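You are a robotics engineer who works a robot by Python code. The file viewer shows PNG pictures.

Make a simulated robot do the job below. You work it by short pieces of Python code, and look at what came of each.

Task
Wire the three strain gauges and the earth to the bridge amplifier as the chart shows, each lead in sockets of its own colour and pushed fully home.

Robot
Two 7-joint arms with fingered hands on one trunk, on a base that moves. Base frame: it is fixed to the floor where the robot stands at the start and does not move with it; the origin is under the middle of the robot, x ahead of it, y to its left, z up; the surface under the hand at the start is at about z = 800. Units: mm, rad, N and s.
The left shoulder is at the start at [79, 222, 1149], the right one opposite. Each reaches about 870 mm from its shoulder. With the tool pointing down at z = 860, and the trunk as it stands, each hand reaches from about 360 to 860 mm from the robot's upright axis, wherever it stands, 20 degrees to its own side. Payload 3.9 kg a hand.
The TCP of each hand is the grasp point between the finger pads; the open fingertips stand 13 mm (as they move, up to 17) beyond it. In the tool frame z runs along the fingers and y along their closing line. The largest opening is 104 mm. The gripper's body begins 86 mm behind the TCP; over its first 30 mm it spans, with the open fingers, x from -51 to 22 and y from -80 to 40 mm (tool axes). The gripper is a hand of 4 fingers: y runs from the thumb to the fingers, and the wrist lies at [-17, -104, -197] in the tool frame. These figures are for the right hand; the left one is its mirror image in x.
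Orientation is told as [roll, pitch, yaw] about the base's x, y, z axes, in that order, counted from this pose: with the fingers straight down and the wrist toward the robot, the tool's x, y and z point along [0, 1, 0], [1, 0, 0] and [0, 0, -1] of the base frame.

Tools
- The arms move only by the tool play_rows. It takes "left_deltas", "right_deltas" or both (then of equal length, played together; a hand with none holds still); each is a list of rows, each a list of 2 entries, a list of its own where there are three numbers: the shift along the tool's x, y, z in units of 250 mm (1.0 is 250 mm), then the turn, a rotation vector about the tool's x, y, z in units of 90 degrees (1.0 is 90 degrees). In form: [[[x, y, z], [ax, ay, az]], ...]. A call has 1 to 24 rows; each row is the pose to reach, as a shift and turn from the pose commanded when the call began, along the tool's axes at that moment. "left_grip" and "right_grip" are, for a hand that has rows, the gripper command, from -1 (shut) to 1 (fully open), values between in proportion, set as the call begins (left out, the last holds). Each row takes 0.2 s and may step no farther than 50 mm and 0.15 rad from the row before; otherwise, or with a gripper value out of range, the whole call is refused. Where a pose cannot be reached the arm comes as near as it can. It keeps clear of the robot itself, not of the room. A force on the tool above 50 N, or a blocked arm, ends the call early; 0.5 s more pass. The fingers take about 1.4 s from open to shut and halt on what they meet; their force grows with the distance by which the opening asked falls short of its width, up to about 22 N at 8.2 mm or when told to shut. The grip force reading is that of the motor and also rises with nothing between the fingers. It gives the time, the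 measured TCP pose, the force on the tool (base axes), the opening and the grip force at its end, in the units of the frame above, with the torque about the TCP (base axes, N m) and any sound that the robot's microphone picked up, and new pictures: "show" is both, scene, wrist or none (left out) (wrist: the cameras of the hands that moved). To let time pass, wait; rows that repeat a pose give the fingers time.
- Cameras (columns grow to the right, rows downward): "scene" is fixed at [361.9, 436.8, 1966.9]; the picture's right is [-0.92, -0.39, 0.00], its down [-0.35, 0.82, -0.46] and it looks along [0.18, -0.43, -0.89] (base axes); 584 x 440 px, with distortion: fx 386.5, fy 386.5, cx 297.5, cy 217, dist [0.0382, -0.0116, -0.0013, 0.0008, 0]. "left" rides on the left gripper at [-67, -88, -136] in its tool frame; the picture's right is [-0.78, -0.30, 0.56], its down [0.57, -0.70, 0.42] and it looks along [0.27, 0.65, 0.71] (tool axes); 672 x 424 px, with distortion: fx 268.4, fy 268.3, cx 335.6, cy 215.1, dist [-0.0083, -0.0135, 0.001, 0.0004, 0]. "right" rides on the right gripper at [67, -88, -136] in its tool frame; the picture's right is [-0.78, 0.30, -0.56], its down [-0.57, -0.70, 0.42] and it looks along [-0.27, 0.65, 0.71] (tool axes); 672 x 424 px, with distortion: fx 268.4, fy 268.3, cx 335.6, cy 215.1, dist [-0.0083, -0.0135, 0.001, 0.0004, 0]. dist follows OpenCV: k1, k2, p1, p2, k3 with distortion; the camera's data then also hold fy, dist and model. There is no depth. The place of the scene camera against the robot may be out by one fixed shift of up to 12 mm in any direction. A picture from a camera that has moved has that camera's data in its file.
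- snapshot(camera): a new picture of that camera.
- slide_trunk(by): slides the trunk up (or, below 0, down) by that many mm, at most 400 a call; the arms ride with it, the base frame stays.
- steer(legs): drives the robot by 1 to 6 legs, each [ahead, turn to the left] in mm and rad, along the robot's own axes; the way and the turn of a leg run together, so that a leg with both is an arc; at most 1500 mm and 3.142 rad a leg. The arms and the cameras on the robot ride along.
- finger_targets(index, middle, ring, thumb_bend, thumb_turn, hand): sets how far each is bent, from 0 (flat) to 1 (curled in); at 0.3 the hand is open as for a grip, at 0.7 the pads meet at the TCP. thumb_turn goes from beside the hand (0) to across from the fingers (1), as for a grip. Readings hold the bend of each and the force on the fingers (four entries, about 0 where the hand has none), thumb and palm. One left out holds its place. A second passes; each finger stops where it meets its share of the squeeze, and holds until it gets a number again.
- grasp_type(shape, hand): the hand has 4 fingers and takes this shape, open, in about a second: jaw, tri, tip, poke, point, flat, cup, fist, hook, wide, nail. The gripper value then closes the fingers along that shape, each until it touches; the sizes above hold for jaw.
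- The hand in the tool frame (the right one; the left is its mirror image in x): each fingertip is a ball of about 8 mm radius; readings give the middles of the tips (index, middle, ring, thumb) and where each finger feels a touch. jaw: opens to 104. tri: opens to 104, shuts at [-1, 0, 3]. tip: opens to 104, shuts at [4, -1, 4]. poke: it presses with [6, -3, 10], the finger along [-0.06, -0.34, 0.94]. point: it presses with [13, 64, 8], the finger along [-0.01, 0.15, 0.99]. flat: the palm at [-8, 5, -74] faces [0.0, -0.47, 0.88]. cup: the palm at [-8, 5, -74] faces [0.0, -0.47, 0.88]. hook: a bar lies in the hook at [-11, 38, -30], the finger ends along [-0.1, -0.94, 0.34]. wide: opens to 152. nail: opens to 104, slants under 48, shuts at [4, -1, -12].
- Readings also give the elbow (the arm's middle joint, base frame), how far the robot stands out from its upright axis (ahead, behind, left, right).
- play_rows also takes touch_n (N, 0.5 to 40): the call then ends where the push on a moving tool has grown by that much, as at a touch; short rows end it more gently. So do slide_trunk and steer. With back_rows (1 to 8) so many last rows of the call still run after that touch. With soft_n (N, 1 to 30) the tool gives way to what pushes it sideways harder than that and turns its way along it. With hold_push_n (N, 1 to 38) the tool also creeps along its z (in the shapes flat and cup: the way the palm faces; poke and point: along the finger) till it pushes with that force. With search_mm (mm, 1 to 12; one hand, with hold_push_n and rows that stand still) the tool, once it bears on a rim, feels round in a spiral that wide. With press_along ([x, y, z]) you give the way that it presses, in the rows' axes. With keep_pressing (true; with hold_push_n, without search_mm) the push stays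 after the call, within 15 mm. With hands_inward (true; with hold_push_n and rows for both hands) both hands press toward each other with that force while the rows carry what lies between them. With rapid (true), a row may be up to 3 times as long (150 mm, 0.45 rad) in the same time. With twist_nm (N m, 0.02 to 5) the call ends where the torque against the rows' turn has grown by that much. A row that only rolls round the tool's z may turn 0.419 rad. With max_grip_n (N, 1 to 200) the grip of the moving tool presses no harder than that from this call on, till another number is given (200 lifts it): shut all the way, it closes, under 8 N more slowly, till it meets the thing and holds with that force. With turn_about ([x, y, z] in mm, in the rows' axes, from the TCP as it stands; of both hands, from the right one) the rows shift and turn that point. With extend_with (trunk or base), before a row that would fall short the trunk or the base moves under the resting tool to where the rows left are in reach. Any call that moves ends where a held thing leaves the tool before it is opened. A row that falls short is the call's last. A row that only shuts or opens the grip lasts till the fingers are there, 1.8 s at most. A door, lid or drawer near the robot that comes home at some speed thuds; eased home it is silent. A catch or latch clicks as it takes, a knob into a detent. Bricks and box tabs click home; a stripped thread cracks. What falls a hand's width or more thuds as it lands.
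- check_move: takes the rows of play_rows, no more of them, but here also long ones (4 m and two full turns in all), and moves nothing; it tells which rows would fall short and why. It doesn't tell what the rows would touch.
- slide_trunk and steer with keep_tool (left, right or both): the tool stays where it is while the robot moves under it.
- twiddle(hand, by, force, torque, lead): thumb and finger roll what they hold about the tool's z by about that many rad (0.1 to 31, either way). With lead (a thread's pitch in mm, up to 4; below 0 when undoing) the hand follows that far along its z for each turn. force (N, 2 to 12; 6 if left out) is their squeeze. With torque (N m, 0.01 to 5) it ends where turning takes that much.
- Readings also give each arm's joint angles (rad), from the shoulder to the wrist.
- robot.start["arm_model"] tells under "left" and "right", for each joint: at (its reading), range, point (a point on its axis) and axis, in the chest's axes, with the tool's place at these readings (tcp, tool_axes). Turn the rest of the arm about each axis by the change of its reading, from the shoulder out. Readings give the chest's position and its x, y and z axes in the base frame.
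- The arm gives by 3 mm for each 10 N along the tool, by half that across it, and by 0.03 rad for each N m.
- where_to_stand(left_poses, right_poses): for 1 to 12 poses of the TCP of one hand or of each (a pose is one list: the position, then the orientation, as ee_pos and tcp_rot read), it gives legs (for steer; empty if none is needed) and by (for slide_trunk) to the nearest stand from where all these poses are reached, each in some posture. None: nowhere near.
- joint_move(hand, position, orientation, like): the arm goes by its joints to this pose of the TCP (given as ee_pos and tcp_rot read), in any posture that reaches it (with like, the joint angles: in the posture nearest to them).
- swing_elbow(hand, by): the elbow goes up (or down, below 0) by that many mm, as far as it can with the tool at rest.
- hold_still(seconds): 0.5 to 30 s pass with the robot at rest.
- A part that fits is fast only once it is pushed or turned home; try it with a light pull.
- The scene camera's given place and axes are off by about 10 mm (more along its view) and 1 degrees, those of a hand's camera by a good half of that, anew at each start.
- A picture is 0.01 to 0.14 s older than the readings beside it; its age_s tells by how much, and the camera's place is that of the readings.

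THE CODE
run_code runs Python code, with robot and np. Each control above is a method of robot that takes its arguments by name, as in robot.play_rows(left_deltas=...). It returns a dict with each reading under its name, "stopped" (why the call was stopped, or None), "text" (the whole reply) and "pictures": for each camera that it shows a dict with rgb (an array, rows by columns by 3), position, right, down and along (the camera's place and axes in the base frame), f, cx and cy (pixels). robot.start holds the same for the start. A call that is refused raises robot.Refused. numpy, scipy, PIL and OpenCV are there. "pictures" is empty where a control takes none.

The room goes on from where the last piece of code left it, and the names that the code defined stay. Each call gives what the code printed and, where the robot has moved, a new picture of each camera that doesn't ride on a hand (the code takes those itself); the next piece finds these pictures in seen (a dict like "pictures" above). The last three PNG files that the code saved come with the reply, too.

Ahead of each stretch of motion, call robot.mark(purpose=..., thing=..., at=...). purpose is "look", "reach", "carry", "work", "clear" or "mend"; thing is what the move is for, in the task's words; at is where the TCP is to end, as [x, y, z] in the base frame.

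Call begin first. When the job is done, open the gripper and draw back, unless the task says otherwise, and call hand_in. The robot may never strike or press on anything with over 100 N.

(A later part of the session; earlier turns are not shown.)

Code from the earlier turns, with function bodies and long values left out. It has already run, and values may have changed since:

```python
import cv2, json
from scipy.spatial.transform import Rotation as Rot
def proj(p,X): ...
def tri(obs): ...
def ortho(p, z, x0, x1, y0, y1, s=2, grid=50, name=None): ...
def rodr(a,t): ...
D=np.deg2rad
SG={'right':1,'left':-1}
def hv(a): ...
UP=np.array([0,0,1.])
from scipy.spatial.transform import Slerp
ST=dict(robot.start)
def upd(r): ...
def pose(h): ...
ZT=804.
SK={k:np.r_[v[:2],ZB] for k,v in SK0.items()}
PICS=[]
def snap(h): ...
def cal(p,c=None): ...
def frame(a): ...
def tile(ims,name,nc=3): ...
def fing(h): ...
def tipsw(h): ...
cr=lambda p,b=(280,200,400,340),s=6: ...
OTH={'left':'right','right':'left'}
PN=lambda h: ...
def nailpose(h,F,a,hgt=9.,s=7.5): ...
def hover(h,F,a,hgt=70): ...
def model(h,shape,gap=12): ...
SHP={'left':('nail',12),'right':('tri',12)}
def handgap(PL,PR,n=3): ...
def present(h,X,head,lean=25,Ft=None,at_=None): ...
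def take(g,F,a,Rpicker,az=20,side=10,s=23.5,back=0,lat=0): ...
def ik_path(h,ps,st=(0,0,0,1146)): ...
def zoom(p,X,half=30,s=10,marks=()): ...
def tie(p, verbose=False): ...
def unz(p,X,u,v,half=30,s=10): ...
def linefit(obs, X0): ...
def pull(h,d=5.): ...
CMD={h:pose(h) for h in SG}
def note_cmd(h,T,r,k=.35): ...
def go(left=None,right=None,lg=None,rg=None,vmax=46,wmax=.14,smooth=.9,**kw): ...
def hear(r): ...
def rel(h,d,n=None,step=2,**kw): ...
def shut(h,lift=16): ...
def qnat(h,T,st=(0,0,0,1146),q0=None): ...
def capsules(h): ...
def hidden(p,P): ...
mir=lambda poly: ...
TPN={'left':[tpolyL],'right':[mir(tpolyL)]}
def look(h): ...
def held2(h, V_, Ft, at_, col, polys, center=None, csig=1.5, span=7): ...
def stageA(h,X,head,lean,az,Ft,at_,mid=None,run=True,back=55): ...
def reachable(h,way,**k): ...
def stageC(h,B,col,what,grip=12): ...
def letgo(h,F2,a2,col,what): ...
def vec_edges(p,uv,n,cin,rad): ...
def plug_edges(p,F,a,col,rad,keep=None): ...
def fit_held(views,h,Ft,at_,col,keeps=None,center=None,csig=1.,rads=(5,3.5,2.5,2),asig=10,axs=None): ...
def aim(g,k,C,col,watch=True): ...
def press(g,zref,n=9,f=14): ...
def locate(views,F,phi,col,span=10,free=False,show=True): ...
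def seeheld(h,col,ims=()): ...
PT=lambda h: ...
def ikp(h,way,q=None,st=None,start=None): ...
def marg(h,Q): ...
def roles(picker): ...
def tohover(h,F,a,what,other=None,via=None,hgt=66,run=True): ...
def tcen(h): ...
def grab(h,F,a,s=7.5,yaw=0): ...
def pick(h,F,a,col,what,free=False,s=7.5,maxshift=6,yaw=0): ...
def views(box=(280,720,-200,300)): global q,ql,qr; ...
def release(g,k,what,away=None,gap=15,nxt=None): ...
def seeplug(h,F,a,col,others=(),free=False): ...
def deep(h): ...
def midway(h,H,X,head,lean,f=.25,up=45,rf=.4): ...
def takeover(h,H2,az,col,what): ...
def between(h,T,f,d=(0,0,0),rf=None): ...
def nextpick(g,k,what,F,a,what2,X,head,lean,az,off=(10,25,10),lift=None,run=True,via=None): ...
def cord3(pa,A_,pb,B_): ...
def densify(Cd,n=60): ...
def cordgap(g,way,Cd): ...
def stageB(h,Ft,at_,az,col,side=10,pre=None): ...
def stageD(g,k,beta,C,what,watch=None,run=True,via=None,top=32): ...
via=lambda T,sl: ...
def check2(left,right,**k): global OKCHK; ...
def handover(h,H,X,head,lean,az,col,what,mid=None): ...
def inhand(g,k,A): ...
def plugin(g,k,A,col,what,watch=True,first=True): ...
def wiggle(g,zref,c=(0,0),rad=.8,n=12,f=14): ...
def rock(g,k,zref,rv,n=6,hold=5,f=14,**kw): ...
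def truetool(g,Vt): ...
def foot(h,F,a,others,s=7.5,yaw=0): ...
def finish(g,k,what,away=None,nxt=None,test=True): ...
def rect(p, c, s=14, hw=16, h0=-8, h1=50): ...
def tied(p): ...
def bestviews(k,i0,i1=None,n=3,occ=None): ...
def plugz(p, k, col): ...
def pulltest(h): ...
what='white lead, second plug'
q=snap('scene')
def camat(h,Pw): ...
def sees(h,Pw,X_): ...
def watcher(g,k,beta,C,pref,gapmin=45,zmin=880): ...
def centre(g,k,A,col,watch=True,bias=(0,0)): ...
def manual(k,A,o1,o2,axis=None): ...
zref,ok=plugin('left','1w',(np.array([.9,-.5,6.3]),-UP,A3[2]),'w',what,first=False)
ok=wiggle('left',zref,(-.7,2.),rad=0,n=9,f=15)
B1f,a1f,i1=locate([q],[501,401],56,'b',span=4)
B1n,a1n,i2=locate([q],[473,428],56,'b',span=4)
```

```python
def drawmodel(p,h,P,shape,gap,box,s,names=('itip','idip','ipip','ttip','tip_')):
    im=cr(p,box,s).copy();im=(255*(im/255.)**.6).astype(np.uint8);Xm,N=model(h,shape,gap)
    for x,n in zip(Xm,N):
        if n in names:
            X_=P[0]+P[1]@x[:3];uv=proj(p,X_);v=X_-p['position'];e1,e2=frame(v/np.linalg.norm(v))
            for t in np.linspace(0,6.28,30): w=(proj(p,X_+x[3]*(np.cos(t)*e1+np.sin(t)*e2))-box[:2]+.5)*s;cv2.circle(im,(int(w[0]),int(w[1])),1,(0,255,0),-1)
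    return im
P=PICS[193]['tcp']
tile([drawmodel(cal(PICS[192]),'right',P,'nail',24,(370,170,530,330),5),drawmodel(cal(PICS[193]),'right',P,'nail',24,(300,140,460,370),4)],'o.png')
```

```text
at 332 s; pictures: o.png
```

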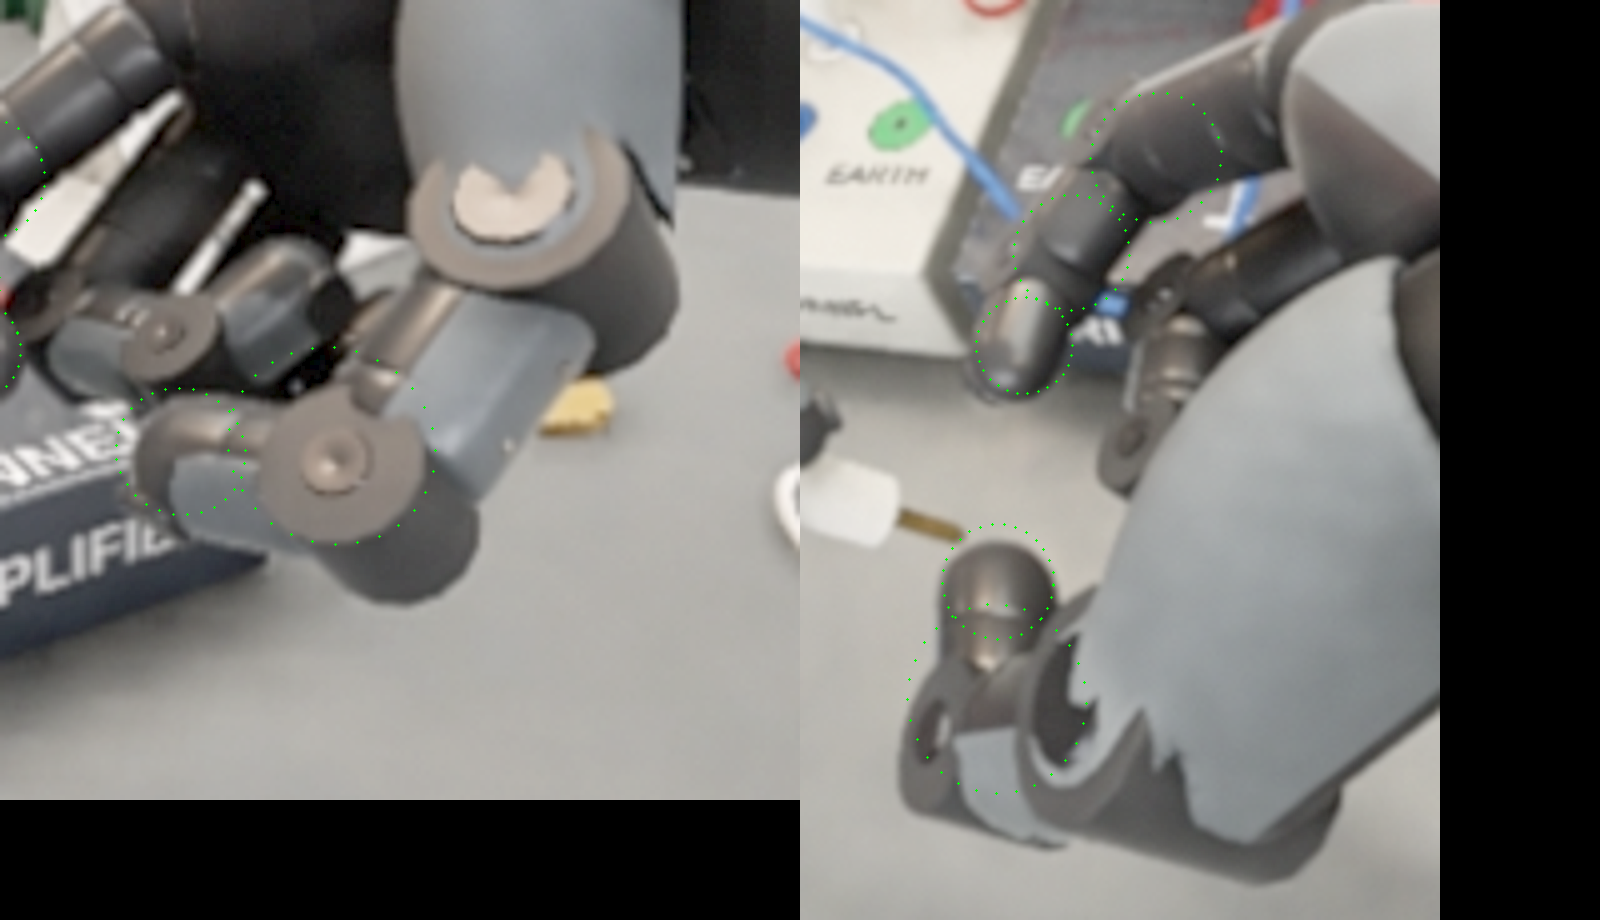

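```python
tile([drawmodel(cal(PICS[192]),'right',P,'nail',24,(320,170,430,280),7),drawmodel(cal(PICS[193]),'right',P,'nail',24,(320,140,430,250),7)],'o.png')
```

```text
at 332 s; pictures: o.png
```

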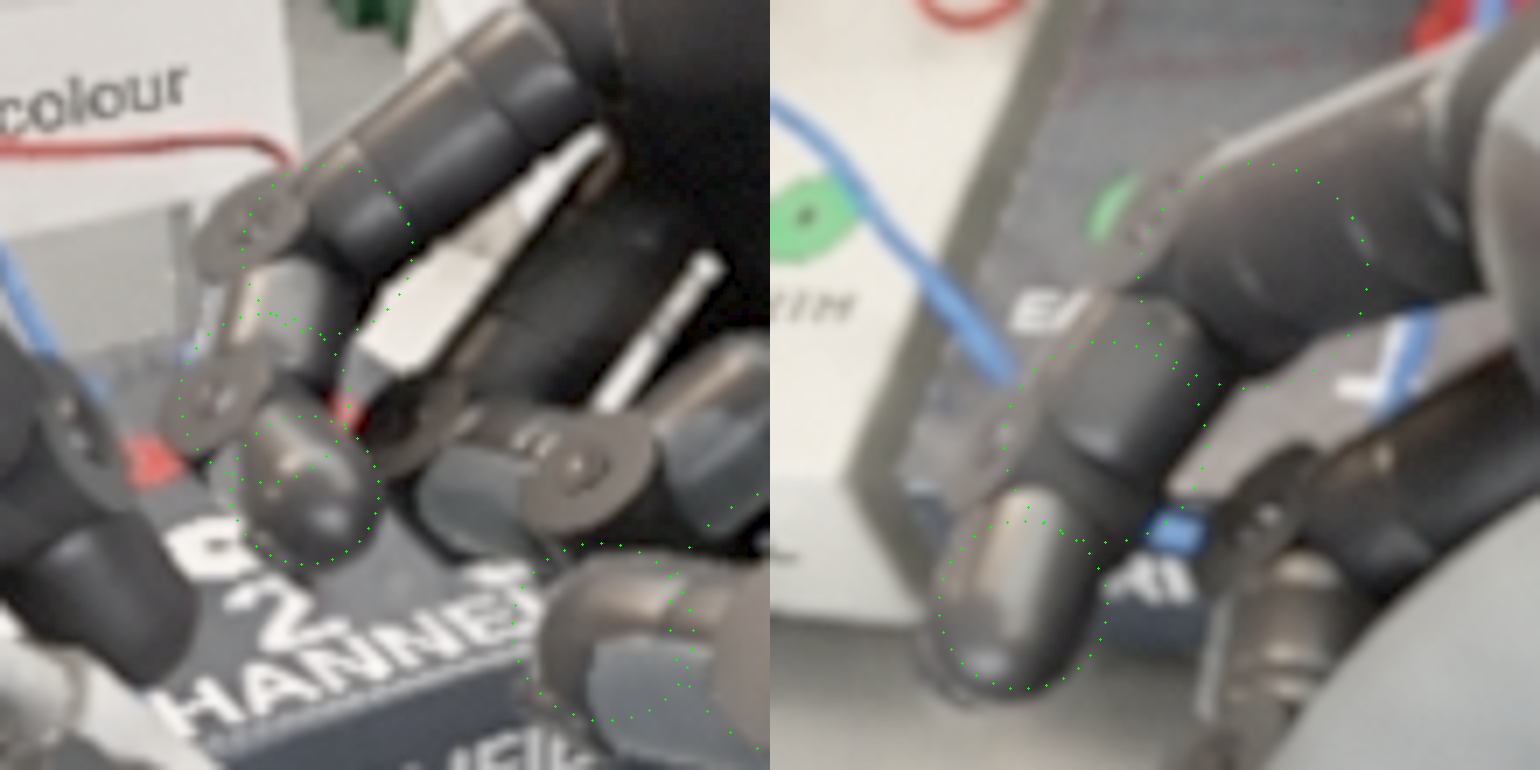

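```python
for n,a_,b_ in (('dip',(220,400),(1003-770,438)),('pip',(250,225),(1140-770,232))):
    X_,e=tri([(cal(PICS[192]),np.array(a_)/7+[320,170]-.5),(cal(PICS[193]),np.array(b_)/7+[320,140]-.5)]);print(n,P[1].T@(X_-P[0]),e)
```

```text
dip [ 16.82  31.28 -15.36] [np.float64(1.0214202261556595), np.float64(1.1818945406253831)]
pip [ 20.63  42.74 -35.42] [np.float64(0.05307603426156683), np.float64(0.06855541815859663)]
at 332 s; pictures: none, as the robot has not moved
```

```python
_model0=model
def model(h,shape,gap=12):
    X_,N=_model0(h,shape,gap)
    if shape=='nail': g=gap/2+7.75;X_[1]=[9.5*SG[h],g+12,-16,8.5];X_[2]=[11*SG[h],g+23,-35.5,9.5]
    return X_,N
def nailpose2(h,F,a,hgt=9,s=7.5,yaw=0,off=0):
    p,R=nailpose(h,F,a,hgt,s);G=p+R@PN(h);R=rodr(UP,D(yaw))@R;return G-R@PN(h)+off*R[:,1],R
def foot(h,F,a,others,s=7.5,yaw=0,off=0):
    p,R=nailpose2(h,F,a,9,s,yaw,off);Xm,N=model(h,'nail',23)
    X_=Xm[:,:3]@R.T+p;out=[]
    for F2,a2 in [(F,a)]*(off!=0)+list(others):
        t=(X_-F2)@a2;rad=np.linalg.norm(X_-F2-t[:,None]*a2,axis=1);d=np.hypot(np.maximum(rad-6,0),np.maximum(np.maximum(t,-30-t),0))-Xm[:,3]
        t=np.clip(t,-45,15);d=np.minimum(d,np.linalg.norm(X_-(F2+t[:,None]*a2),axis=1)-2.5-Xm[:,3]);out.append((round(float(d.min()),1),N[d.argmin()]))
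    print('footprint',out);return out
def grab(h,F,a,s=7.5,yaw=0,off=0):
    T=nailpose2(h,F,a,21,s,yaw,off)
    go(**{h:[(T[0]+[0,0,16],T[1]),T]},vmax=28,smooth=.5)
    e=T[0]-pose(h)[0];rel(h,[e[0]*.5,e[1]*.5,-17],step=3.2,touch_n=2.5);fing(h);print(tipsw(h),'aim',F-s*a)
    zt=np.array(tipsw(h))[:,2].mean()-ZT;print('tips above table',round(zt,1));return zt<11.5
def pick(h,F,a,col,what,free=False,s=7.5,maxshift=6,yaw=0,off=0):
    V_=snap(h);F1,a1,ims=locate([V_],F,np.rad2deg(np.arctan2(a[1],a[0])),col,span=8,free=free)
    if np.linalg.norm((F1-F)[:2])>maxshift: tile(ims+[cr(V_,(0,0,672,424),1)],'o.png');print('MOVED, stop');return None
    if not grab(h,F1,a1,s,yaw,off): tile(ims+[cr(snap(h),(0,0,672,424),1)],'o.png');print('TOO HIGH');return None
    shut(h);return seeheld(h,col,ims)
for yaw,off in ((0,-4.5),(8,-4.5),(14,-4.5)): foot('left',B1n,a1n,[(B1f,a1f)],s=8,yaw=yaw,off=off)
Tp=nailpose('left',B1n,a1n);Q0=ikp('left',[(CMD['left'][0]+[0,0,110],CMD['left'][1]),hover('left',B1n,a1n,66),Tp]);print(marg('left',Q0),Q0[-1])
for X in ([520,130,895],[530,190,895]):
  for head in (-3,8,18):
   for lean in (22,32):
    Pp,Fw,aw=present('left',X,head,lean)
    Q=ikp('left',[(Tp[0]+[10,-50,70],Tp[1]),Pp],Q0[-1,:7],start=Tp)
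    Tk=take('right',Fw,aw,Pp[1],33)
    Ql=ikp('right',[take('right',Fw,aw,Pp[1],33,back=55),Tk])
    print(X,head,lean,'L',marg('left',Q[4:]),Q[-1,:7],' R',marg('right',Ql[-1]),Ql[-1,4:6])
```

```text
footprint [(1.7, 'itip'), (-2.2, 'idip')]
footprint [(1.6, 'itip'), (-1.5, 'idip')]
footprint [(1.4, 'itip'), (0.3, 'idip')]
m0.29(j4) |q6|min 0.83 e0 [-0.32  1.2   0.05  2.    1.23 -0.83 -0.14  0.  ]
[520, 130, 895] -3 22 L m0.35(j4) |q6|min 0.81 e0 [-0.01  0.78 -0.21  2.16  1.25 -0.81  1.04]  R m0.19(j5) |q6|min 0.65 e0 [-2.67  0.65]
[520, 130, 895] -3 32 L m0.30(j4) |q6|min 0.91 e0 [ 0.03  0.81 -0.25  2.21  1.05 -0.91  1.15]  R m0.06(j5) |q6|min 0.60 e0 [-2.8  0.6]
[520, 130, 895] 8 22 L m0.26(j4) |q6|min 0.80 e0 [-0.11  0.65 -0.22  2.25  0.87 -0.8   1.29]  R m0.22(j5) |q6|min 0.35 e0 [-2.64  0.35]
[520, 130, 895] 8 32 L m0.23(j4) |q6|min 0.94 e0 [-0.05  0.68 -0.27  2.28  0.71 -0.94  1.37]  R m0.06(j5) |q6|min 0.29 e0 [-2.8   0.29]
[520, 130, 895] 18 22 L m0.21(j4) |q6|min 0.84 e0 [-0.18  0.47 -0.26  2.3   0.52 -0.84  1.44]  R m0.22(j5) |q6|min 0.09 e0 [-2.65  0.09]
[520, 130, 895] 18 32 L m0.19(j4) |q6|min 0.96 e0 [-0.1   0.54 -0.31  2.32  0.4  -1.    1.53]  R m0.09(j5) |q6|min 0.01 e0 [-2.77  0.01]
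[530, 190, 895] -3 22 L m0.40(j4) |q6|min 0.84 e0 [-0.03  0.86 -0.08  2.06  1.5  -0.84  0.86]  R m0.24(j5) |q6|min 0.67 e0 [-2.62  0.67]
[530, 190, 895] -3 32 L m0.38(j4) |q6|min 0.90 e0 [-0.    0.9  -0.12  2.13  1.28 -0.9   0.98]  R m0.06(j5) |q6|min 0.66 e0 [-2.8   0.66]
[530, 190, 895] 8 22 L m0.33(j4) |q6|min 0.77 e0 [-0.13  0.77 -0.09  2.18  1.14 -0.77  1.14]  R m0.29(j5) |q6|min 0.38 e0 [-2.57  0.38]
[530, 190, 895] 8 32 L m0.29(j4) |q6|min 0.89 e0 [-0.09  0.79 -0.13  2.22  0.95 -0.89  1.24]  R m0.06(j5) |q6|min 0.34 e0 [-2.8   0.34]
[530, 190, 895] 18 22 L m0.26(j4) |q6|min 0.80 e0 [-0.2   0.6  -0.11  2.25  0.78 -0.8   1.35]  R m0.28(j5) |q6|min 0.10 e0 [-2.58  0.1 ]
[530, 190, 895] 18 32 L m0.23(j4) |q6|min 0.93 e0 [-0.14  0.65 -0.16  2.28  0.63 -0.94  1.43]  R m0.10(j5) |q6|min 0.06 e0 [-2.76  0.06]
at 332 s; pictures: none, as the robot has not moved
```

```python
X=[530,190,895];Pp,Fw,aw=present('left',X,-3,20);TkR=take('right',Fw,aw,Pp[1],33,back=55,lat=12)
p,R=CMD['left'];Hh=hover('left',B1n,a1n,66);sl=Slerp([0,1],Rot.from_matrix([R,Hh[1]]))
away=[(p+[-15,10,100],sl(.03).as_matrix()),(p+[-80,150,120],sl(.3).as_matrix())]
if finish('left','1w',what,away):
    Pl=tied(snap('right'));tile([plugz(Pl,k,k[1]) for k in ('1w','1r','3r')],'p.png',7)
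    what='second blue lead, first plug';robot.mark(purpose='reach',thing=what,at=nailpose('left',B1n,a1n)[0].tolist())
    roles('left');wait=(TkR[0]+[0,-25,10],TkR[1])
    tohover('left',B1n,hv(67),what,other=[wait],run=False)
    if OKCHK:
        tohover('left',B1n,hv(67),what,other=[wait])
        F1,a1=seeplug('left',B1n,a1n,'b',[(B1f,a1f)])
```

```text
pull: rose 2.6 F [0.1, 0.21, -3.14]
left bend [0.64, 0.64, 0.95, 0.64, 1.0] ff [0.1, 0.0, 0.0, 0.0, 0.1, 0.1] tips [-7.4, 15.9, 4.1] [0.5, -16.2, 2.9] touch [[-5.2, 7.3, 4.9], [6.2, 2.9, 3.1], None, [-0.2, -4.1, 3.9]] gap 16.2 F [-0.62, 0.62, -2.22]
left t 336.2 stop: None p [555.0, 102.8, 1001.0] F [0.3, 0.5, 0.3] T [-0.02, 0.01, 0.04] gap 16.0 grip 0.0 ff [0.0, 0.0, 0.1, 0.0, 0.0, 0.0] q [0.641, 0.871, -0.471, 2.227, 0.874, -1.396, 0.579]
   err [-2.   0.9 -1.4] [-0.06 -0.33 -0.06]
left 10 rows {}
right 10 rows {}
hands (213.8, 'idip', 'itip') 1
['every row is in reach']
left 1 rows {'table': (1.0, 'itip', 0)}
other hand at pick [(262.7, 'cam', 'tn1')]
left 10 rows {}
right 10 rows {}
hands (213.8, 'idip', 'itip') 1
['every row is in reach']
left 1 rows {'table': (1.0, 'itip', 0)}
other hand at pick [(262.7, 'cam', 'tn1')]
left t 341.8 stop: None p [460.0, 443.7, 851.8] F [-0.3, 0.2, -0.2] T [-0.01, -0.04, 0.02] gap 23.5 grip 0.1 ff [0.0, 0.0, 0.1, 0.0, 0.1, 0.0] q [-0.384, 1.04, 0.293, 2.128, 1.089, -1.073, 0.033]
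   err [-2.84  0.32 -1.17] [-0.18 -0.02  0.31]
right t 341.8 stop: None p [532.4, 129.2, 977.9] F [-0.7, 0.1, 0.5] T [0.0, -0.01, 0.03] gap 26.1 grip 0.0 ff [0.1, 0.1, 0.0, 0.0, 0.0, 0.1] q [1.859, 0.815, -1.689, 1.888, -2.382, 0.581, -1.41]
   err [ 0.55  1.36 -1.12] [ 0.01  0.   -0.08]
plug [475.76 428.16 805.17] phi 56.0 tilt -0.0 q 0.8
footprint [(-6.3, 'idip')]
at 342 s; pictures: scene, p.png, o.png
```

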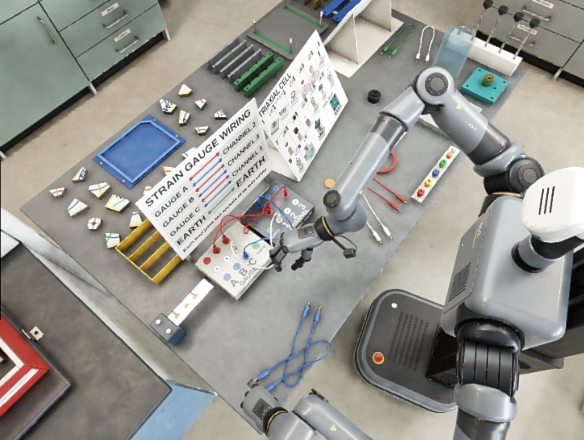

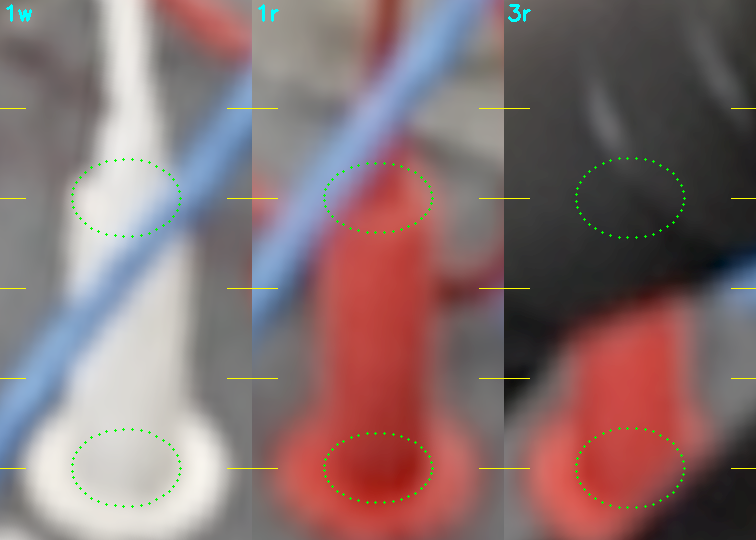

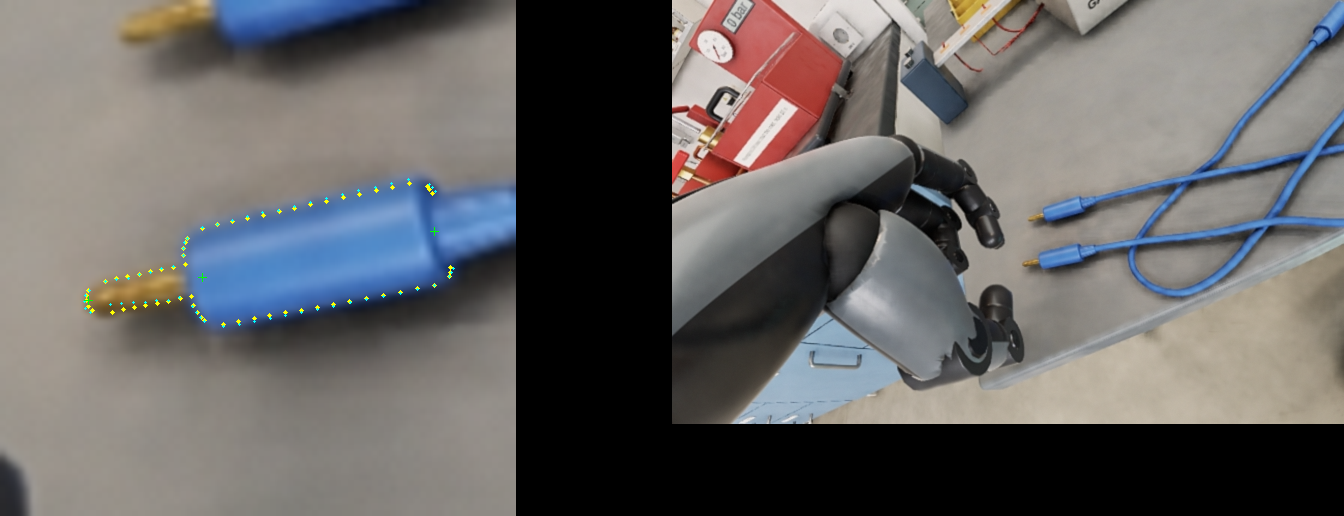

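```python
V_=snap('left');B1f,a1f,_=locate([V_],B1f,54,'b',span=6)
o=foot('left',F1,a1,[(B1f,a1f)],s=8,yaw=12,off=-5)
H=H2=None
if o[1][0]>-1.5:
    H=pick('left',F1,a1,'b',what,s=8,yaw=12,off=-5)
    if H and deep('left'):
        Pp,Fw,aw=present('left',X,-3,20,*H);p,R=CMD['left'];sl=Slerp([0,1],Rot.from_matrix([R,Pp[1]]))
        mid=[(np.array([505,395,870.]),sl(.25).as_matrix()),(np.array([540,290,897.]),sl(.7).as_matrix())]
        H2=handover('left',H,X,-3,20,33,'b',what,mid=mid)
```

```text
plug [504.4  402.18 805.17] phi 55.9 tilt -0.0 q 0.82
footprint [(1.0, 'itip'), (-0.2, 'idip')]
plug [475.76 428.19 805.17] phi 56.0 tilt -0.0 q 0.84
left t 342.7 stop: None p [467.0, 426.4, 807.7] F [-0.3, -1.3, -0.1] T [0.0, -0.01, 0.04] gap 23.5 grip 0.0 ff [0.0, 0.0, 0.1, 0.0, 0.0, 0.0] q [-0.351, 0.991, 0.147, 2.093, 0.958, -0.997, 0.073]
   err [-0.96 -0.59 -0.27] [-0.2  -0.14 -0.12]
left t 344.5 stop: stopped in row 6 (left hand): the force on the tool changed by as much as was asked; the commanded pose now lies on the row's line, as far along as the tool got p [467.1, 427.7, 795.1] F [0.1, 0.0, -0.1] T [-0.01, -0.02, -0.01] gap 23.5 grip 0.1 ff [0.3, 0.0, 0.1, 0.0, 0.2, 0.1] q [-0.344, 0.981, 0.124, 2.07, 0.944, -0.976, 0.061]
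  !! ["stopped in row 6 (left hand): the force on the tool changed by as much as was asked; the commanded pose now lies on the row's line, as far along as the tool got"]
left bend [0.72, 0.93, 0.95, 0.5, 1.0] ff [0.3, 0.0, 0.1, 0.0, 0.2, 0.1] tips [-8.9, 17.7, -12.5] [-0.3, -19.8, -13.3] touch [[-5.2, 7.3, 4.9], [6.2, 2.9, 3.1], None, [-0.2, -4.1, 3.9]] gap 23.5 F [-0.62, 0.62, -2.22]
(array([482.72, 415.57, 807.66]), array([447.58, 431.24, 808.34])) aim [471.29 421.56 805.17]
tips above table 8.8
left t 346.3 stop: None p [467.0, 426.7, 794.8] F [0.3, 0.7, 2.5] T [-0.05, 0.01, -0.01] gap 9.0 grip 5.0 ff [5.1, 0.0, 0.0, 0.0, 4.6, 0.1] q [-0.344, 0.979, 0.12, 2.068, 0.942, -0.972, 0.061]
left bend [0.75, 0.96, 0.98, 0.5, 1.0] ff [5.1, 0.0, 0.0, 0.0, 4.6, 0.1] tips [-7.6, 9.0, -13.3] [0.2, -13.9, -13.9] touch [[-6.3, 5.1, -9.9], None, None, [-3.1, -8.0, -10.8]] gap 9.0 F [0.13, 0.34, 3.2]
left t 347.2 stop: None p [466.6, 426.1, 809.6] F [0.5, 0.8, 0.2] T [0.0, -0.01, -0.03] gap 8.3 grip 5.4 ff [3.3, 0.0, 0.1, 0.0, 3.1, 0.0] q [-0.349, 0.998, 0.152, 2.098, 0.958, -1.007, 0.08]
left bend [0.75, 0.99, 1.0, 0.5, 1.0] ff [3.3, 0.0, 0.1, 0.0, 3.1, 0.0] tips [-7.8, 9.3, -11.8] [0.2, -13.9, -13.9] touch [[-5.4, 3.7, -11.6], None, None, [-2.9, -8.0, -11.7]] gap 8.3 F [0.13, 0.34, 3.2]
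held F [  5.74  -0.15 -10.55] a [ 0.93  0.36 -0.06] tip [ 21.54   6.03 -11.51] theta -3.5 side 21.3 grip s 10.1
touch z -11.6
left 13 rows {}
right 13 rows {}
hands (44.2, 'tip_', 'tn1') 12
['every row is in reach']
left t 350.1 stop: None p [533.0, 179.3, 896.5] F [0.1, 0.9, 0.5] T [0.01, 0.03, 0.0] gap 7.9 grip 5.3 ff [4.4, 0.0, 0.1, 0.0, 4.4, 0.0] q [-0.024, 0.642, 0.01, 2.053, 1.381, -1.038, 0.965]
   err [ 1.39  1.03 -0.52] [ 0.32 -0.05  0.34]
right t 350.1 stop: None p [530.9, 153.8, 968.9] F [-0.4, -0.3, 0.1] T [-0.02, 0.0, 0.02] gap 26.1 grip 0.1 ff [0.0, 0.0, 0.1, 0.0, 0.0, 0.0] q [1.833, 0.724, -1.66, 1.834, -2.412, 0.639, -1.377]
   err [-0.73  1.02 -0.09] [-0.11 -0.22  0.02]
left bend [0.75, 1.0, 1.0, 0.5, 1.0] ff [4.4, 0.0, 0.1, 0.0, 4.4, 0.0] tips [-7.8, 9.3, -11.8] [-1.1, -14.2, -14.2] touch [[-6.5, 4.3, -11.9], None, None, [-4.2, -9.1, -12.2]] gap 7.9 F [0.13, 0.34, 3.2]

held F [  6.77   1.6  -11.79] a [ 0.93  0.35 -0.09] tip [ 22.6    7.6  -13.33] theta -5.6 side 20.7 grip s None
plug axis [ 0.01  0.38 -0.93]
at 351 s; pictures: scene, o.png, p.png
```

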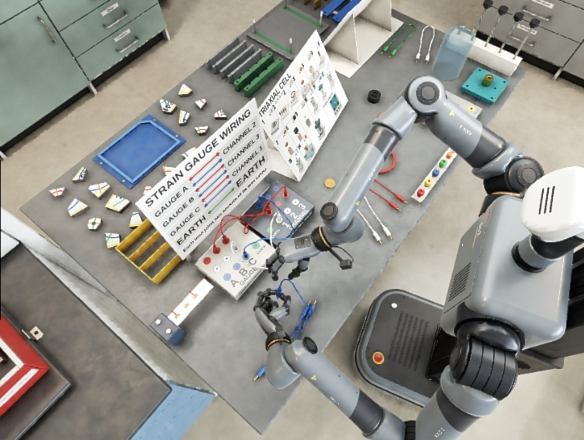

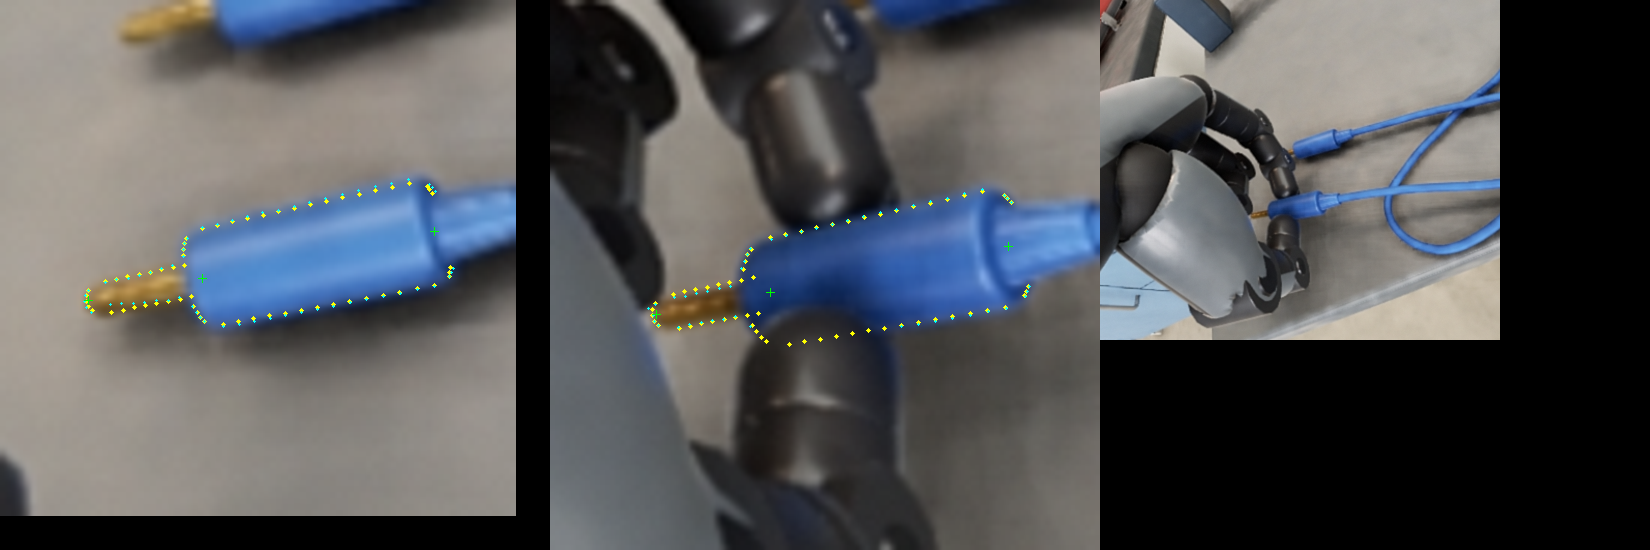

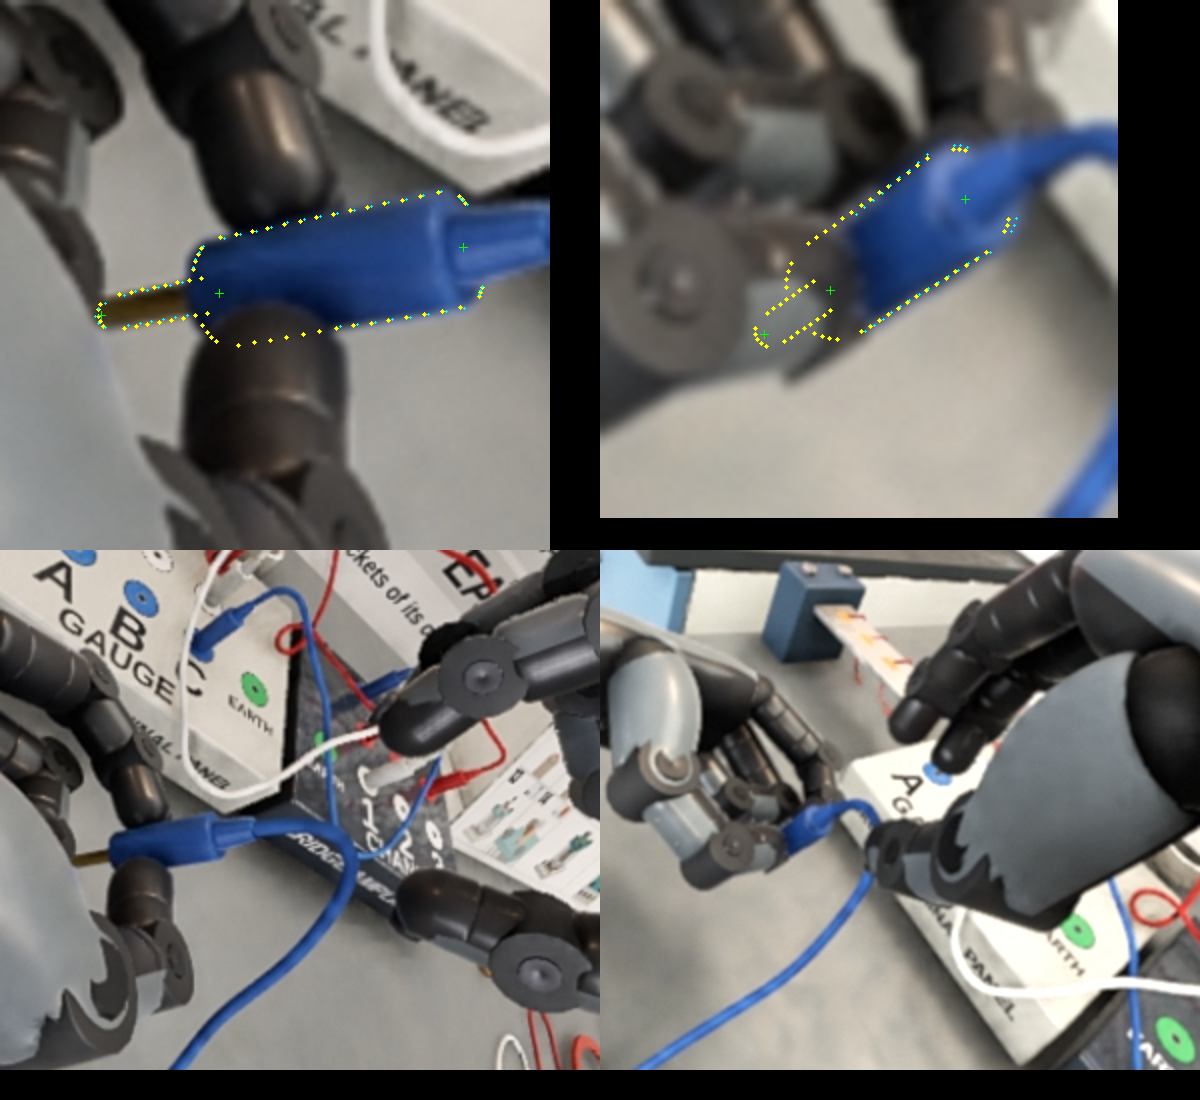

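```python
V_=look('left')
A_=(np.array([(255,828),(295,825),(330,833),(350,858),(345,895),(310,945),(250,995),(185,1060)])-[0,550])/2+[250,120]
B_=(np.array([(832,812),(850,803),(868,808),(876,830),(872,870),(840,920),(780,975),(700,1030),(640,1068)])-[600,550])/2+[186,150]
Cd=cord3(V_[0],A_,V_[1],B_);print(Cd)
P=pose('left');Fw=P[0]+P[1]@H2[0];aw=P[1]@H2[1]
SHP['right']=('tri',26)
for az in (33,45,15):
    T=take('right',Fw,aw,P[1],az);print(az,((Cd[:5,:3]-T[0])@T[1]).round(0).tolist())
    way=[take('right',Fw,aw,P[1],az,back=24,lat=2),T];cordgap('right',way,Cd)
```

```text
[[542.28 155.2  910.89   0.08]
 [537.5  158.17 928.15   0.03]
 [531.89 158.73 939.16   0.  ]
 [521.08 168.29 949.38   0.14]
 [518.11 149.43 934.36   0.18]
 [507.62 148.38 920.17   0.44]
 [496.28 152.72 900.25   0.35]
 [480.61 160.49 880.17   0.  ]]
33 [[-31.0, -2.0, -4.0], [-21.0, 1.0, -18.0], [-14.0, -0.0, -28.0], [2.0, -2.0, -35.0], [-17.0, -17.0, -31.0]]
5.7 tn2 [1. 2. 9.] [(39.9, 'tip_', 'tn1')]
-0.8 ttip [-2.  3.  8.] [(31.5, 'tip_', 'tn1')]
-4.4 ttip [-4.  4. -0.] [(23.4, 'tip_', 'tn1')]
1.7 ttip [-5.  5. -9.] [(15.7, 'tip_', 'tn1')]
0.5 tip_ [-6. 11.  4.] [(9.0, 'tip_', 'tn1')]
2.1 tip_ [-10.  11.  -4.] [(4.5, 'tip_', 'tn1')]
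4.0 tip_ [-17.  -2.  -3.] [(2.9, 'tip_', 'ttip')]
5.1 tip_ [-17.  -3.  -5.] [(0.6, 'itip', 'mn')]
45 [[-30.0, -8.0, -5.0], [-20.0, -3.0, -19.0], [-12.0, -2.0, -29.0], [4.0, -1.0, -35.0], [-11.0, -20.0, -31.0]]
5.7 tn2 [1. 2. 9.] [(40.2, 'tip_', 'tn1')]
-1.7 tn2 [-2.  1.  1.] [(32.5, 'tip_', 'tn1')]
-5.9 ttip [-2.  3. -0.] [(25.1, 'tip_', 'tn1')]
0.1 ttip [-4.  2. -9.] [(18.3, 'tip_', 'tn1')]
-2.7 tip_ [-7.  6.  5.] [(12.6, 'tip_', 'tn1')]
-2.9 tip_ [-10.  -2.   1.] [(9.0, 'tip_', 'tn1')]
-1.8 tip_ [-10.  -4.  -3.] [(3.9, 'itip', 'mn')]
-0.6 tip_ [-10.  -5.  -5.] [(1.0, 'itip', 'mn')]
15 [[-31.0, 7.0, -2.0], [-21.0, 7.0, -17.0], [-16.0, 4.0, -28.0], [-1.0, -3.0, -35.0], [-23.0, -11.0, -30.0]]
5.8 tn2 [-0.  2.  9.] [(39.4, 'tip_', 'tn1')]
-0.6 ttip [-2.  5.  8.] [(30.0, 'tip_', 'tn1')]
-1.9 ttip [-5.  6. -1.] [(20.7, 'tip_', 'tn1')]
4.4 ttip [ -5.   9. -10.] [(11.7, 'tip_', 'tn1')]
4.2 tip_ [-6. 16.  3.] [(3.5, 'tip_', 'tn1')]
6.5 tip_ [-7. 17. -5.] [(-2.6, 'tip_', 'tn1')]
8.5 rdip [ 10. -13.  10.] [(-3.6, 'tip_', 'tn1')]
6.3 rdip [  9. -13.   7.] [(-4.6, 'tip_', 'ttip')]
at 351 s; pictures: none, as the robot has not moved
```

```python
pre=[(28,50,-5),(28,24,-4)]
way=[take('right',Fw,aw,P[1],z,back=b,lat=l) for z,b,l in pre]+[take('right',Fw,aw,P[1],34,s=24.3)];cordgap('right',way,Cd[1:])
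```

```text
7.4 tn2 [ 1.  4. 11.] [(40.5, 'tip_', 'tn1')]
3.5 ttip [-3.  6. 11.] [(32.7, 'tip_', 'tn1')]
0.0 ttip [-4.  8.  3.] [(24.5, 'tip_', 'tn1')]
1.6 ttip [-7.  8. -4.] [(16.7, 'tip_', 'tn1')]
5.5 tip_ [-6. 14. 10.] [(9.6, 'tip_', 'tn1')]
3.3 tip_ [-9. 13.  3.] [(4.0, 'tip_', 'tn1')]
3.8 tip_ [-10.  13.  -5.] [(1.6, 'tip_', 'tn1')]
4.7 tip_ [-17.  -1.  -3.] [(2.3, 'tip_', 'ttip')]
4.4 tip_ [-17.  -4.  -4.] [(1.3, 'itip', 'mn')]
at 351 s; pictures: none, as the robot has not moved
```

```python
def stageB(h,Ft,at_,az,col,side=10,pre=None,s=23.5):
    g=OTH[h];P=pose(h);Fw=P[0]+P[1]@Ft;aw=P[1]@at_
    pre=pre or [(az,24,2)]
    way=[take(g,Fw,aw,P[1],z,side,back=b,lat=l) for z,b,l in pre]+[take(g,Fw,aw,P[1],az,side,s=s)]
    print('gap',handgap(*((P,way[-1]) if h=='left' else (way[-1],P)),2))
    if not reachable(g,way): return None
    go(**{g:way},vmax=24 if len(pre)==1 else 16,wmax=.11,smooth=.5);fing(h)
    V_=look(h);Ft,at_,ims=held2(h,V_,Ft,at_,col,TPN[h],span=5);tile(ims+[cr(V_[0],(270,170,450,350) if h=='left' else (221,170,401,350),3)],'o.png')
    P=pose(h);p,R=pose(g);F2=R.T@(P[0]+P[1]@Ft-p);a2=R.T@P[1]@at_;d=F2-s*a2-PT(g);print('in placer',F2,a2,'off',d)
    return Ft,at_,F2,a2,d
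def stageC(h,B,col,what,grip=12):
    g=OTH[h];Ft,at_,F2,a2,d=B
    row=[(d/250).tolist(),[0,0,0]]
    r=upd(robot.play_rows(**{g+'_deltas':[row]*8,g+'_grip':-1},max_grip_n=grip));CMD[g]=(CMD[g][0]+CMD[g][1]@d,CMD[g][1]);fing(g);fing(h)
    ff=ST[g+'_finger forces']
    if ff[4]<2.5 or ff[0]+ff[1]<2.5:
        r=upd(robot.hold_still(seconds=.5));fing(g);ff=ST[g+'_finger forces']
        if ff[4]<2.5 or ff[0]+ff[1]<2.5: print('NO GRIP');return None
    return letgo(h,F2-d,a2,col,what)
robot.mark(purpose='reach',thing=what,at=(Fw-24*aw).tolist())
B=stageB('left',*H2,34,'b',pre=pre,s=24.5)
```

```text
gap [(1.5, 'itip', 'mn'), (1.8, 'ttip', 'ttip')]
right t 352.2 stop: None p [530.9, 181.3, 919.4] F [-0.5, 0.1, -0.3] T [-0.01, 0.01, -0.01] gap 26.1 grip 0.0 ff [0.1, 0.0, 0.0, 0.1, 0.0, 0.1] q [1.703, 0.597, -1.641, 1.754, -2.59, 0.649, -1.272]
   err [ 1.19 -1.34 -0.36] [ 0.03  0.32 -0.03]
left bend [0.75, 1.0, 1.0, 0.5, 1.0] ff [4.4, 0.0, 0.1, 0.1, 4.3, 0.0] tips [-7.8, 9.3, -11.8] [-1.1, -14.2, -14.2] touch [[-6.3, 3.8, -11.6], None, None, [-3.8, -8.0, -12.1]] gap 7.8 F [0.13, 0.34, 3.2]
held F [  7.42   2.17 -10.9 ] a [ 0.93  0.33 -0.13] tip [ 23.3    7.85 -13.1 ] theta -7.9 side 19.5 grip s None
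in placer [-0.95 -3.39 29.26] [ 0.04 -0.17  0.99] off [ 0.1  -0.63  1.12]
at 352 s; pictures: scene, o.png
```

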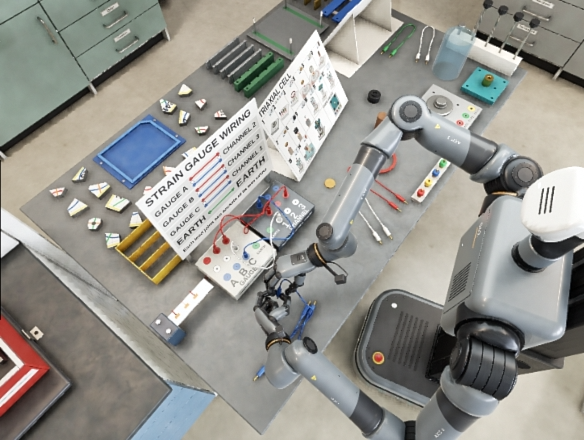

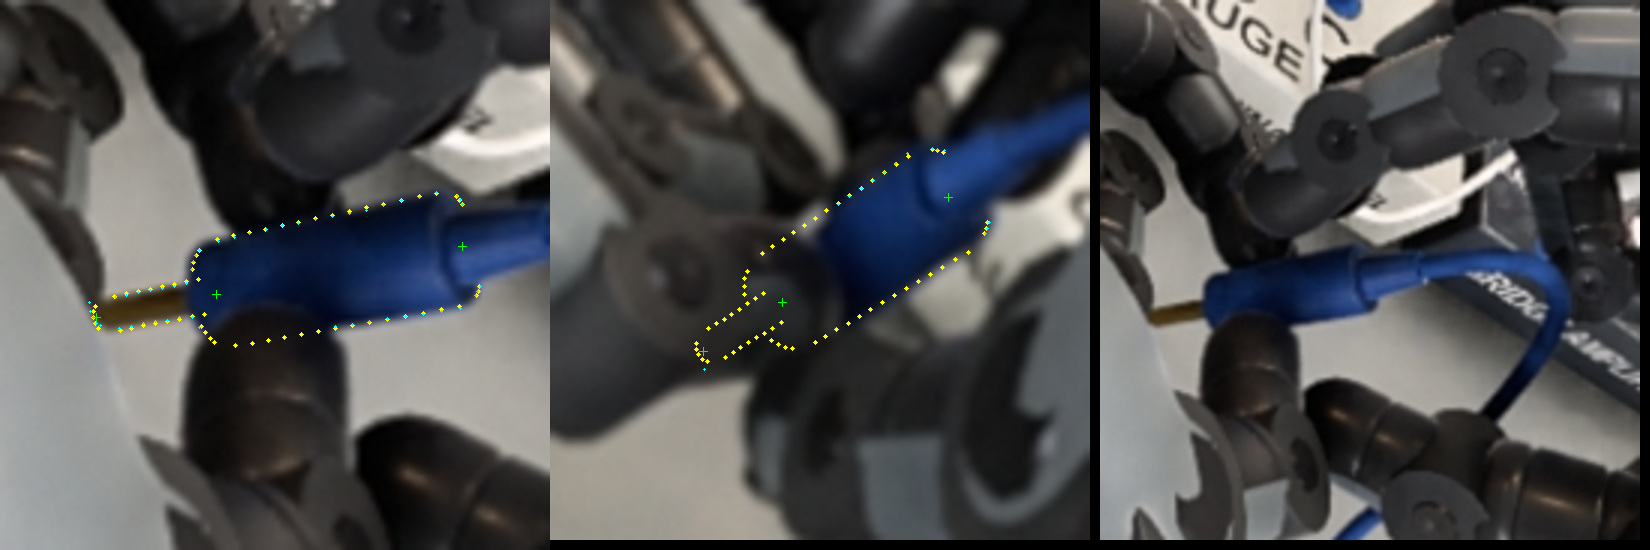

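```python
B=B[:4]+(np.array([.3,-.6,.3]),)
C=stageC('left',B,'b',what)
if C:
    for b in (15,30): stageD('right','Bb',b,C,what,run=False)
q=snap('scene');ortho(q,ZT+5,280,720,0,500,2,50,'p.png')
```

```text
right bend [0.69, 0.68, 1.0, 0.69, 1.0] ff [6.2, 5.1, 0.0, 0.1, 12.7, 0.0] tips [6.7, 7.8, 4.3] [-1.6, -9.4, 3.2] touch [[2.8, 4.9, 3.7], [-7.3, 7.1, 3.4], None, [-1.2, -5.6, 4.6]] gap 2.6 F [-1.49, -1.68, 0.59]
left bend [0.75, 1.0, 1.0, 0.5, 1.0] ff [5.0, 0.0, 0.0, 0.0, 7.9, 0.0] tips [-7.8, 9.3, -11.8] [0.1, -12.0, -14.1] touch [[-6.1, 4.3, -11.3], None, None, [-2.1, -11.6, -10.0]] gap 7.5 F [1.04, 1.74, -0.82]
right bend [0.69, 0.67, 1.0, 0.7, 1.0] ff [5.9, 4.0, 0.0, 0.1, 7.1, 0.0] tips [6.7, 7.8, 4.3] [0.3, -8.3, 2.6] touch [[3.5, 5.3, 3.9], [-8.0, 7.0, 2.9], None, [-2.5, -2.8, 3.4]] gap 1.5 F [-1.49, -1.68, 0.59]
held F [-2.39  0.68 29.36] a [ 0.   -0.05  1.  ] tip [-2.37 -0.14 46.34] theta 89.9 side -2.8 grip s 25.4
left 7 rows {}
right 7 rows {}
hands (26.1, 'itip', 'itip') 0
['every row is in reach']
right 1 rows {'boxes': (14.6, 'tn1', 0), 'plugCb': (20.7, 'rdip', 0)}
watcher sees socket at [340.28 155.63] dist 321 heading -38 elev 34
left 7 rows {}
right 7 rows {}
hands (26.7, 'itip', 'itip') 0
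['every row is in reach']
right 1 rows {'boxes': (14.6, 'tn1', 0), 'plugCb': (23.4, 'rdip', 0)}
watcher sees socket at [340.28 155.63] dist 321 heading -38 elev 34
at 358 s; pictures: scene, o.png, p.png
```

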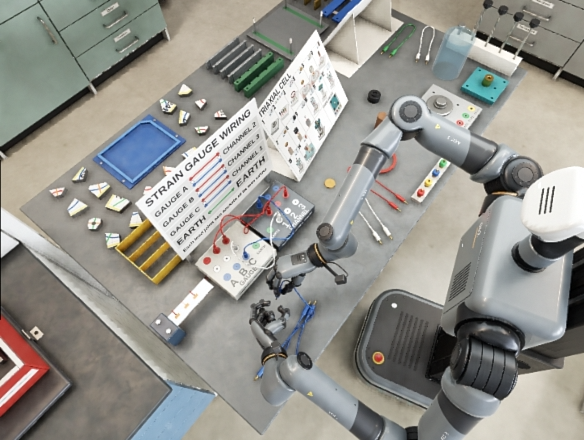

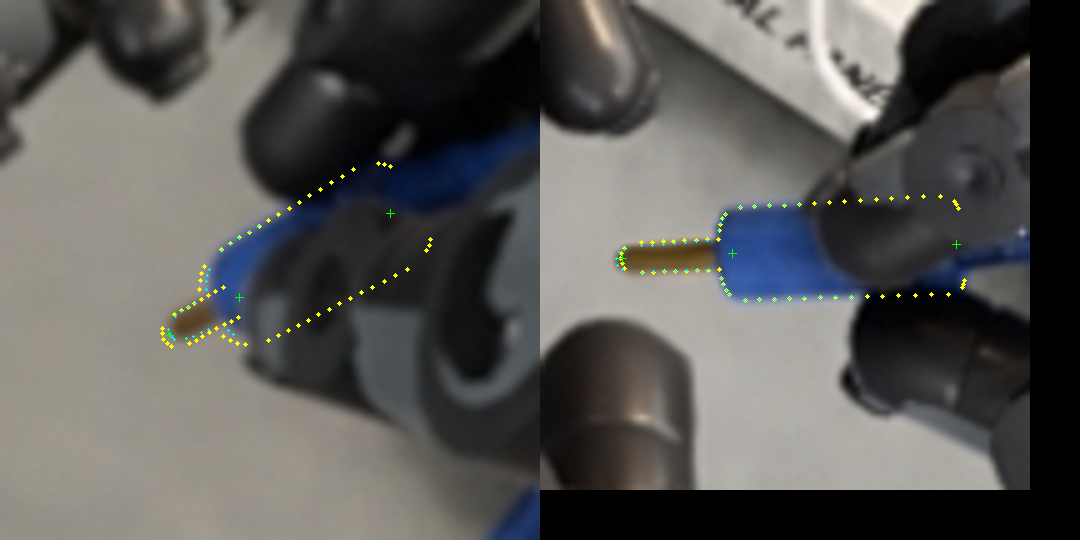

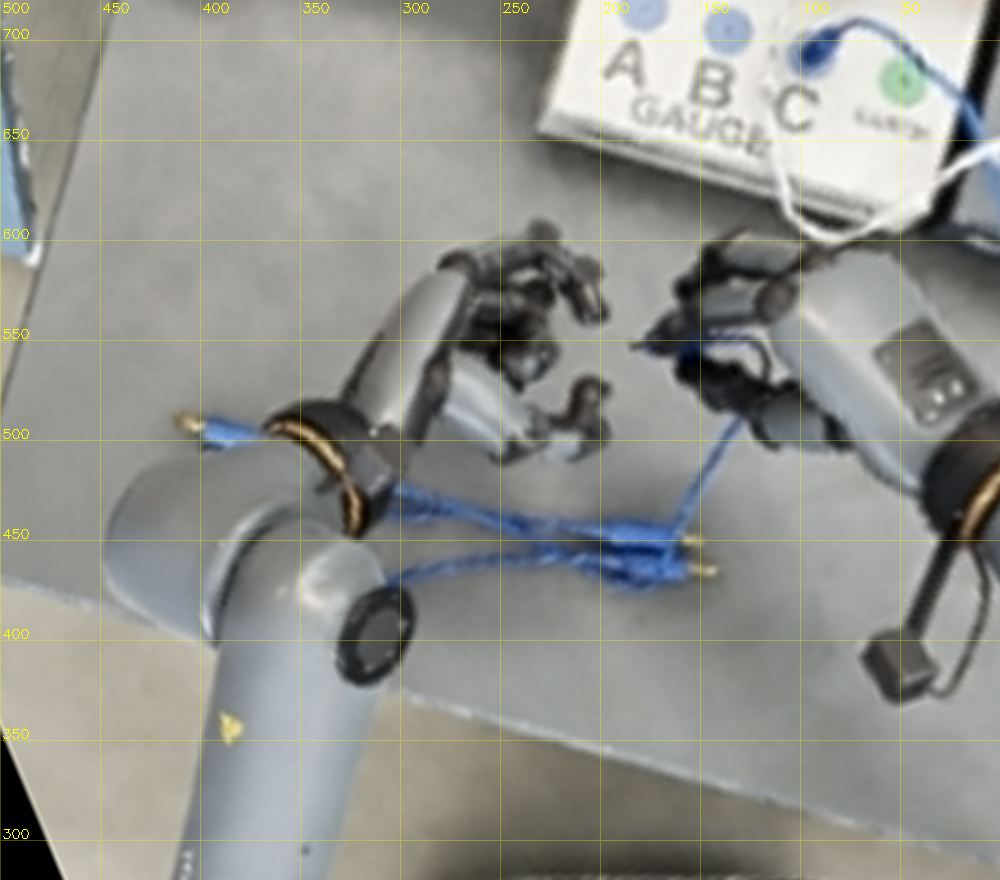

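```python
qr=snap('right');ql=snap('left')
tile([cr(qr,(0,220,300,424),4),cr(q,(275,280,335,350),12)],'o.png',1)
```

```text
at 358 s; pictures: o.png
```

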